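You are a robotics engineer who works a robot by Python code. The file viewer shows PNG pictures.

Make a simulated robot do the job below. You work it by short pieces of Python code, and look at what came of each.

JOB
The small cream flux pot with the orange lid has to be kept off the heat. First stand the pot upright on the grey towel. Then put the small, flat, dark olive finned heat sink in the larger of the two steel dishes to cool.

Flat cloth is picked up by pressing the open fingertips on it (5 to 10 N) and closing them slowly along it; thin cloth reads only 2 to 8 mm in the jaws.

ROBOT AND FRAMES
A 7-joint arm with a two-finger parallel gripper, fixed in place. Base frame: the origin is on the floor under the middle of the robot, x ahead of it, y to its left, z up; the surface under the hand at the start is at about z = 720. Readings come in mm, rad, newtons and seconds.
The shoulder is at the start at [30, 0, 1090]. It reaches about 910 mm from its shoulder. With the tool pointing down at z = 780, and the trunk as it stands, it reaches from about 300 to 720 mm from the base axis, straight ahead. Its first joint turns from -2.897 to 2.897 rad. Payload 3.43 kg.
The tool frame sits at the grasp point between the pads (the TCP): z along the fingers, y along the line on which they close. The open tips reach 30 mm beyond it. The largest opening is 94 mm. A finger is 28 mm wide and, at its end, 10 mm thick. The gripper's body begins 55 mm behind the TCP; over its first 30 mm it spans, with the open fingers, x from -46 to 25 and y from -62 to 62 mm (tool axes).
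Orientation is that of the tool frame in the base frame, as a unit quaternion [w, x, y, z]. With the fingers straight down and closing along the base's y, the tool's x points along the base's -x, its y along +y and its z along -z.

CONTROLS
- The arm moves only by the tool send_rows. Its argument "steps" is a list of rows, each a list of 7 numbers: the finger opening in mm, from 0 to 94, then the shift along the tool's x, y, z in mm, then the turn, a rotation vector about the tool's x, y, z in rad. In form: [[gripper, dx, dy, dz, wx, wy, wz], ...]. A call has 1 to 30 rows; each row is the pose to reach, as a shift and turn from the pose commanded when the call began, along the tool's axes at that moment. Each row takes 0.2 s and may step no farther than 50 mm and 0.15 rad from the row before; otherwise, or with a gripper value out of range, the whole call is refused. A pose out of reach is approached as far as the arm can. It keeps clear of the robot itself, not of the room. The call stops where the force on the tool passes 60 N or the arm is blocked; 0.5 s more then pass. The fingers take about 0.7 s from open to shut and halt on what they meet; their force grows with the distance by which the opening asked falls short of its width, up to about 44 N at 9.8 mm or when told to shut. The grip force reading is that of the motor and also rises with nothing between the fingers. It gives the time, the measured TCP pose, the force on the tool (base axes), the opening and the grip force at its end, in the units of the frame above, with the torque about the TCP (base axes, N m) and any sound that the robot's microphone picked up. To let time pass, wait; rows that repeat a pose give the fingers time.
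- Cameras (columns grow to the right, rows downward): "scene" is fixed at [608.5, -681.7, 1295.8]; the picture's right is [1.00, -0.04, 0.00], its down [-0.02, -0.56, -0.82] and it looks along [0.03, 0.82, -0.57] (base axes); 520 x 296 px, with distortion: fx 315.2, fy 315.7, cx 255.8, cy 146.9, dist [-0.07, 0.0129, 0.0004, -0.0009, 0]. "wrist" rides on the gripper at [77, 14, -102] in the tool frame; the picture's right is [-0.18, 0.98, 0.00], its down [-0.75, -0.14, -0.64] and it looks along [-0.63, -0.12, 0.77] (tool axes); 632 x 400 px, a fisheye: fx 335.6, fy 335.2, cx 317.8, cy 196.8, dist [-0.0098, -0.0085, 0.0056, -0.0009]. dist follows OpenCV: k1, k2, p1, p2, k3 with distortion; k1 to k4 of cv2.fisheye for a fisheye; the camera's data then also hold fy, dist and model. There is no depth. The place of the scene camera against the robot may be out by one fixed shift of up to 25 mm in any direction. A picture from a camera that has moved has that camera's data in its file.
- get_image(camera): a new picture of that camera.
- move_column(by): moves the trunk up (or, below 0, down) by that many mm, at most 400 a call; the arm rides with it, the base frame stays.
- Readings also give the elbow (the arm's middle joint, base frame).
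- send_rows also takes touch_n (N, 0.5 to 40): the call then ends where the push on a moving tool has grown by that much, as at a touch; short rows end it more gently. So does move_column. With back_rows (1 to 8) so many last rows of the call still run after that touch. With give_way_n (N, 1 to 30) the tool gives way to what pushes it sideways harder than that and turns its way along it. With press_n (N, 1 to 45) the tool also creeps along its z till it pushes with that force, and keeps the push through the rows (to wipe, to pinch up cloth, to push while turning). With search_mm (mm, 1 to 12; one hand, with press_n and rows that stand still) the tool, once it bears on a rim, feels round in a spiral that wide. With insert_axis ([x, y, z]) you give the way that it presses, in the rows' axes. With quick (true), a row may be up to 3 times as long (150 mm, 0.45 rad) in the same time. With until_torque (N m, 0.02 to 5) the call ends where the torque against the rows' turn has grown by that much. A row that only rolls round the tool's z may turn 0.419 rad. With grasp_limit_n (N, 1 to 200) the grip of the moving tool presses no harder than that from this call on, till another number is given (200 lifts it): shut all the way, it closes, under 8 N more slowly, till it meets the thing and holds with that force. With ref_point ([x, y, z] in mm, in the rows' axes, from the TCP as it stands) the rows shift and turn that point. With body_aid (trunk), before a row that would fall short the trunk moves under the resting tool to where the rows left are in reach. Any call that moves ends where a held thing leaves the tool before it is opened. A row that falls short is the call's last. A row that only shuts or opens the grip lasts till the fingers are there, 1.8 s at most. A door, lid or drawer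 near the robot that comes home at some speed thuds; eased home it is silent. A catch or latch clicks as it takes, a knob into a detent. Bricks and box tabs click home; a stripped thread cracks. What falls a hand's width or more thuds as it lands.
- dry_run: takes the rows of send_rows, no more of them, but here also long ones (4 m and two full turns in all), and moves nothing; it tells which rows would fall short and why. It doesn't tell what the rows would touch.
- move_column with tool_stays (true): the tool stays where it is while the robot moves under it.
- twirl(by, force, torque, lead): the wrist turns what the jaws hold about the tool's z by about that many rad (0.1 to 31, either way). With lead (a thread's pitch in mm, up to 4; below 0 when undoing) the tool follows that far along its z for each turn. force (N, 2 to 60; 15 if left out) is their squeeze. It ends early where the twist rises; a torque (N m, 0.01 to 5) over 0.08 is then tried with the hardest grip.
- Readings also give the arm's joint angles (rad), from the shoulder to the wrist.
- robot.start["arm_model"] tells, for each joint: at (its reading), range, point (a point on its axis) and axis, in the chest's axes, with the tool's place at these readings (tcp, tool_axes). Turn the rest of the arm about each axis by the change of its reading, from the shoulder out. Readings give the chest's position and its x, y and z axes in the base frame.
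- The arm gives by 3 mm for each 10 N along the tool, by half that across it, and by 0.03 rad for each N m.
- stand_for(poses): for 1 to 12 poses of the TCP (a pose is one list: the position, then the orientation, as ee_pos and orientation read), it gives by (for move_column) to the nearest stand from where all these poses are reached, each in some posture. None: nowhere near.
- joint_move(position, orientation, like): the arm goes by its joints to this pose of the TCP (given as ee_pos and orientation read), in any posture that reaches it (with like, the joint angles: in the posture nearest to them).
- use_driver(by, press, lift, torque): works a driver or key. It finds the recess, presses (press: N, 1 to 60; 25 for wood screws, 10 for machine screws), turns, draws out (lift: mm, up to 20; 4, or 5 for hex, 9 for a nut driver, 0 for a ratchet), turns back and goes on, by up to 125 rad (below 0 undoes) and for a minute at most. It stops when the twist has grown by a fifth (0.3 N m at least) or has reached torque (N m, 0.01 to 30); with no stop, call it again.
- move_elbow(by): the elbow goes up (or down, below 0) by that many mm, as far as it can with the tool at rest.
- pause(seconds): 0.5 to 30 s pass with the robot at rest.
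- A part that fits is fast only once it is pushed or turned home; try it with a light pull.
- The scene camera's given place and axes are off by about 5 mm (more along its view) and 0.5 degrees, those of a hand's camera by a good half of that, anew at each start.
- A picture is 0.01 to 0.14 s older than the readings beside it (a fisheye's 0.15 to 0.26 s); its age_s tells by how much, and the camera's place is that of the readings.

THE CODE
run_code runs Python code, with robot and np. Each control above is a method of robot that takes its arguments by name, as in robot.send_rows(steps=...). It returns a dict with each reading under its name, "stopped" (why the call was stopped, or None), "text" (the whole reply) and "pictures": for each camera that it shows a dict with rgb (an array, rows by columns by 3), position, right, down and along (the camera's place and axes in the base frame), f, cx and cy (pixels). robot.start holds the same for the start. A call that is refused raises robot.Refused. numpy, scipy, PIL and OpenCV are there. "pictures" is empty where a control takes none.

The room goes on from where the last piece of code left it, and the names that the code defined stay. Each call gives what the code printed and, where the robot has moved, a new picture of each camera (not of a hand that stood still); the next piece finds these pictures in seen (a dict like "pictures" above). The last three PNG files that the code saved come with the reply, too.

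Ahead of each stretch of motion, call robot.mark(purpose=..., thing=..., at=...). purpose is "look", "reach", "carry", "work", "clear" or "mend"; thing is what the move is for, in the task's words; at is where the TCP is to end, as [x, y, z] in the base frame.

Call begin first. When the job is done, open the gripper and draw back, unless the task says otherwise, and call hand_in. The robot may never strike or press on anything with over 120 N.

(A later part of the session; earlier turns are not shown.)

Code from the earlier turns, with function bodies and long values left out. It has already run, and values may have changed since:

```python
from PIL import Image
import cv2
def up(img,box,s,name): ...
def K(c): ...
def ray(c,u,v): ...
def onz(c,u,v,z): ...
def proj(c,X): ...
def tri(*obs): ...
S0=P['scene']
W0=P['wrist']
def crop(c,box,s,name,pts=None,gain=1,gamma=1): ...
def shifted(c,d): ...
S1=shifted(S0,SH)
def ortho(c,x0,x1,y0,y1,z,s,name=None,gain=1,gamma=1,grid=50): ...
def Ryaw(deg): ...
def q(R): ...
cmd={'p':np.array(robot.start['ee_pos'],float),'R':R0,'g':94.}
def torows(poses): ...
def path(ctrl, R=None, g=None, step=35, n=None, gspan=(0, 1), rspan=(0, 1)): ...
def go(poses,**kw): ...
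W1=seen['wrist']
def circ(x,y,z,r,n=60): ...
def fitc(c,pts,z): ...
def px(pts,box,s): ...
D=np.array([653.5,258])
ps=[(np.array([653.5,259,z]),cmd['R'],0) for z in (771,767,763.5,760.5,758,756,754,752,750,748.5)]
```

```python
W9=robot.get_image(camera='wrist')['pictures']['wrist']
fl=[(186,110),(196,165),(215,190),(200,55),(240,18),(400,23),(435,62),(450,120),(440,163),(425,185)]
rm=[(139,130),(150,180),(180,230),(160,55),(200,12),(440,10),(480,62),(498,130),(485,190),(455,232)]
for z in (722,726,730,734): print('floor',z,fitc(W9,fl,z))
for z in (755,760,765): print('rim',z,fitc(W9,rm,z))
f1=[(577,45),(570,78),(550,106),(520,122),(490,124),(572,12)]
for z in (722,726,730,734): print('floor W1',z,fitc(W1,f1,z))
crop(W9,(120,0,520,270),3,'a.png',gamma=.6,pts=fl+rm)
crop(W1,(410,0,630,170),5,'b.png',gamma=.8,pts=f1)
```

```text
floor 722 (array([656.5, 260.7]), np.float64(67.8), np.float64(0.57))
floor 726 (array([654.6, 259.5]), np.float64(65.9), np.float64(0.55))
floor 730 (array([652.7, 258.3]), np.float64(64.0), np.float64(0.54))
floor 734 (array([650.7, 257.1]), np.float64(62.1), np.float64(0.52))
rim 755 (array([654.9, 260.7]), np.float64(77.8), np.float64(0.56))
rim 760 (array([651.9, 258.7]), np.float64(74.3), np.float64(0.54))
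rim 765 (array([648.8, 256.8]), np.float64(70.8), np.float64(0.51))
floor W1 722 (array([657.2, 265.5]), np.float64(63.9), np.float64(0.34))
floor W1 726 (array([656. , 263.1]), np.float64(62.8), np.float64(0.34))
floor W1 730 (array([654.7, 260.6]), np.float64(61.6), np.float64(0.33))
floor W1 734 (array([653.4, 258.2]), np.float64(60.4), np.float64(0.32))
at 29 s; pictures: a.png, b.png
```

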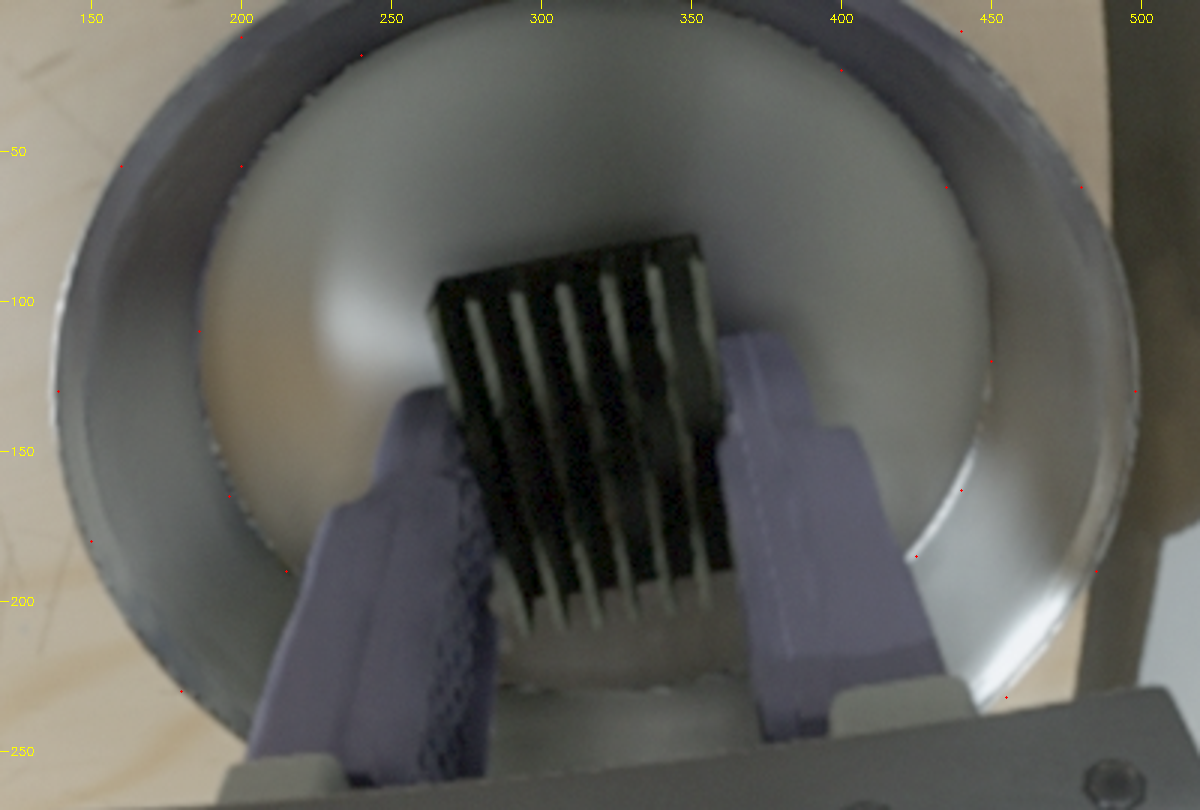

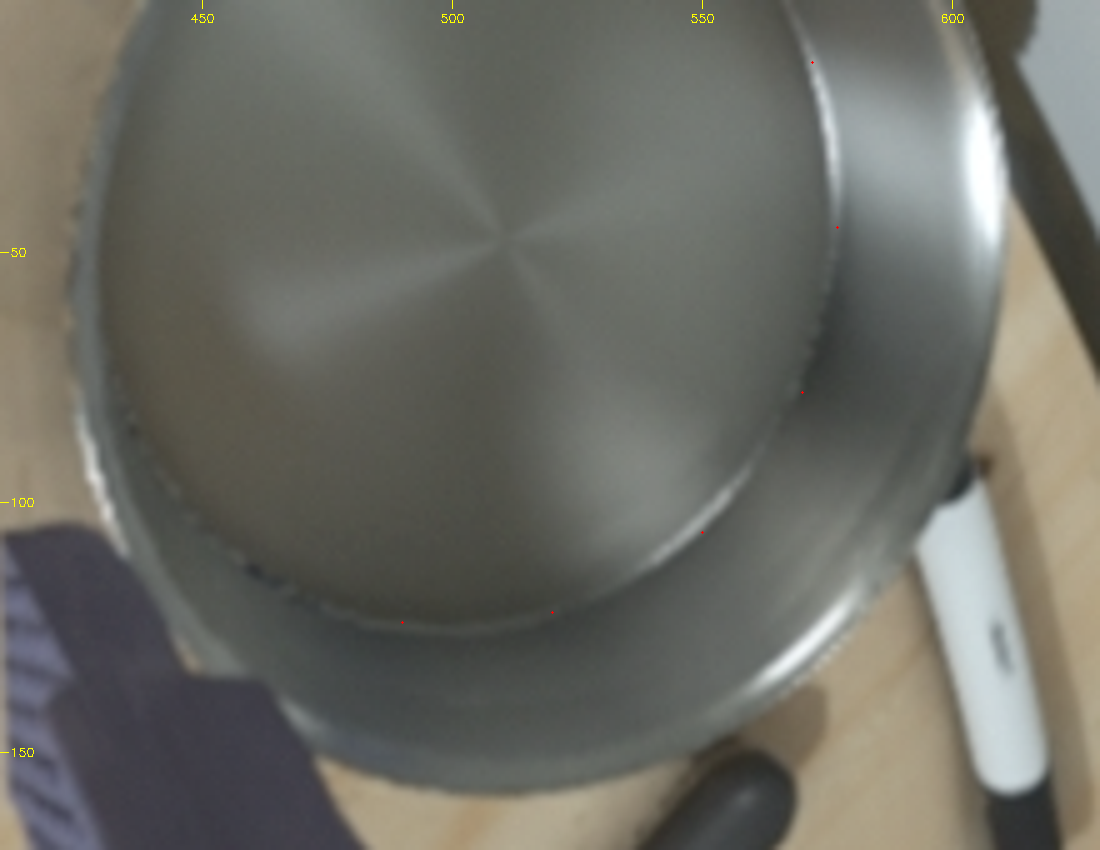

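```python
cmd['p']=np.array([653.5,259,765.8]);p=cmd['p']+[0,0,-0.6]
robot.mark(purpose='clear',thing='heat sink',at=[620,220,900])
first=[(p,cmd['R'],56)]
cmd['g']=56
r=go(first+path([[653.5,259,830],[653.5,259,870],[620,220,900]],step=35))
Sf=robot.get_image(camera='scene')['pictures']['scene']
crop(Sf,(150,60,400,270),5,'a.png',gamma=.85)
dif=np.abs(cv2.GaussianBlur(Sf['rgb'].astype(np.float32),(0,0),1)-cv2.GaussianBlur(S0['rgb'].astype(np.float32),(0,0),1))
Image.fromarray(np.clip(dif*4,0,255).astype(np.uint8)).resize((1040,592)).save('b.png')
```

```text
t: 32.2
ee_pos: [621.0, 220.2, 900.4]
orientation: [0.0, -0.363, 0.932, 0.002]
contact_force: [0.4, -0.3, -0.2]
wrist_torque: [0.0, 0.01, 0.03]
grip_width: 56.6
gripper_force: 0.1
joint angles: [-0.278, 1.004, 0.15, 1.141, -0.145, 1.005, -0.305]
elbow: [343.1, 94.8, 1254.8]
joints allow a turn about the tool's z of: [3.84, -3.142]
trunk travel left (down, up): [-99.0, 491.0]
chest position: [-0.9, 1.3, 1089.9]
chest axes: [[1.0, 0.0, -0.0003], [0.0, 1.0, -0.0001], [0.0003, 0.0001, 1.0]]
at 32 s; pictures: scene, wrist, a.png, b.png
```

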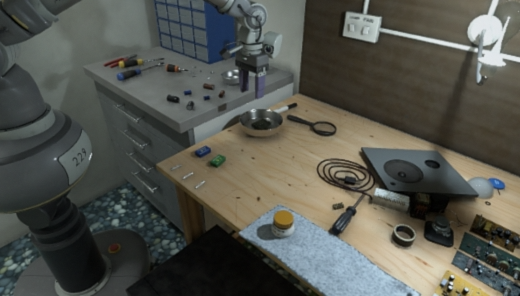

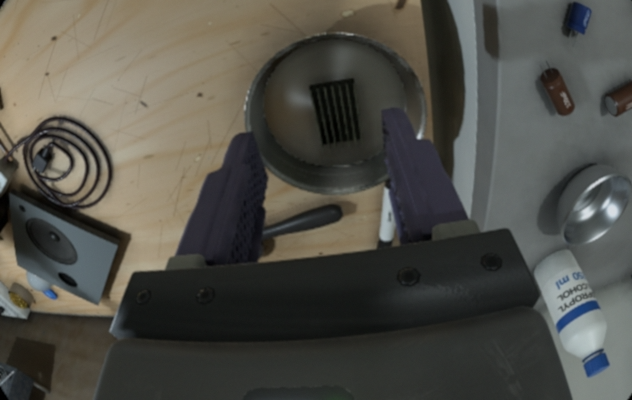

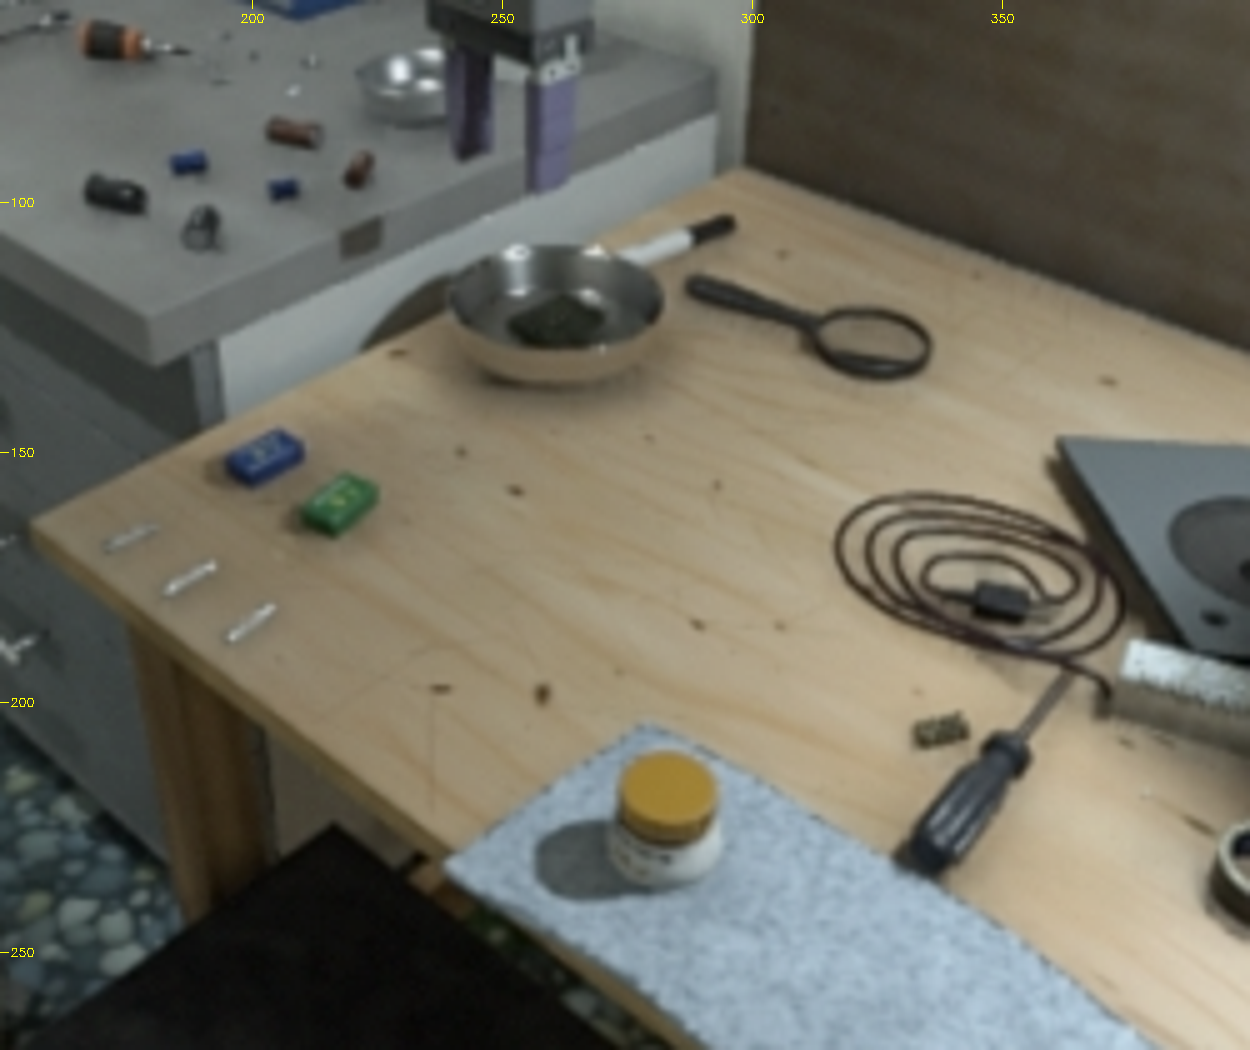

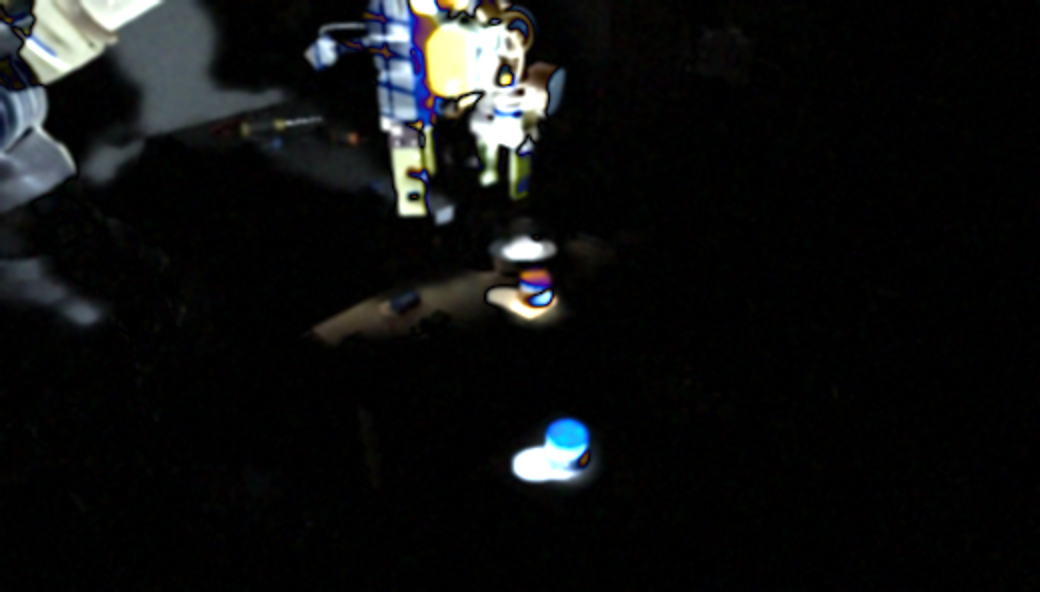

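Request:
hand_in()

```text
Handed in.
```

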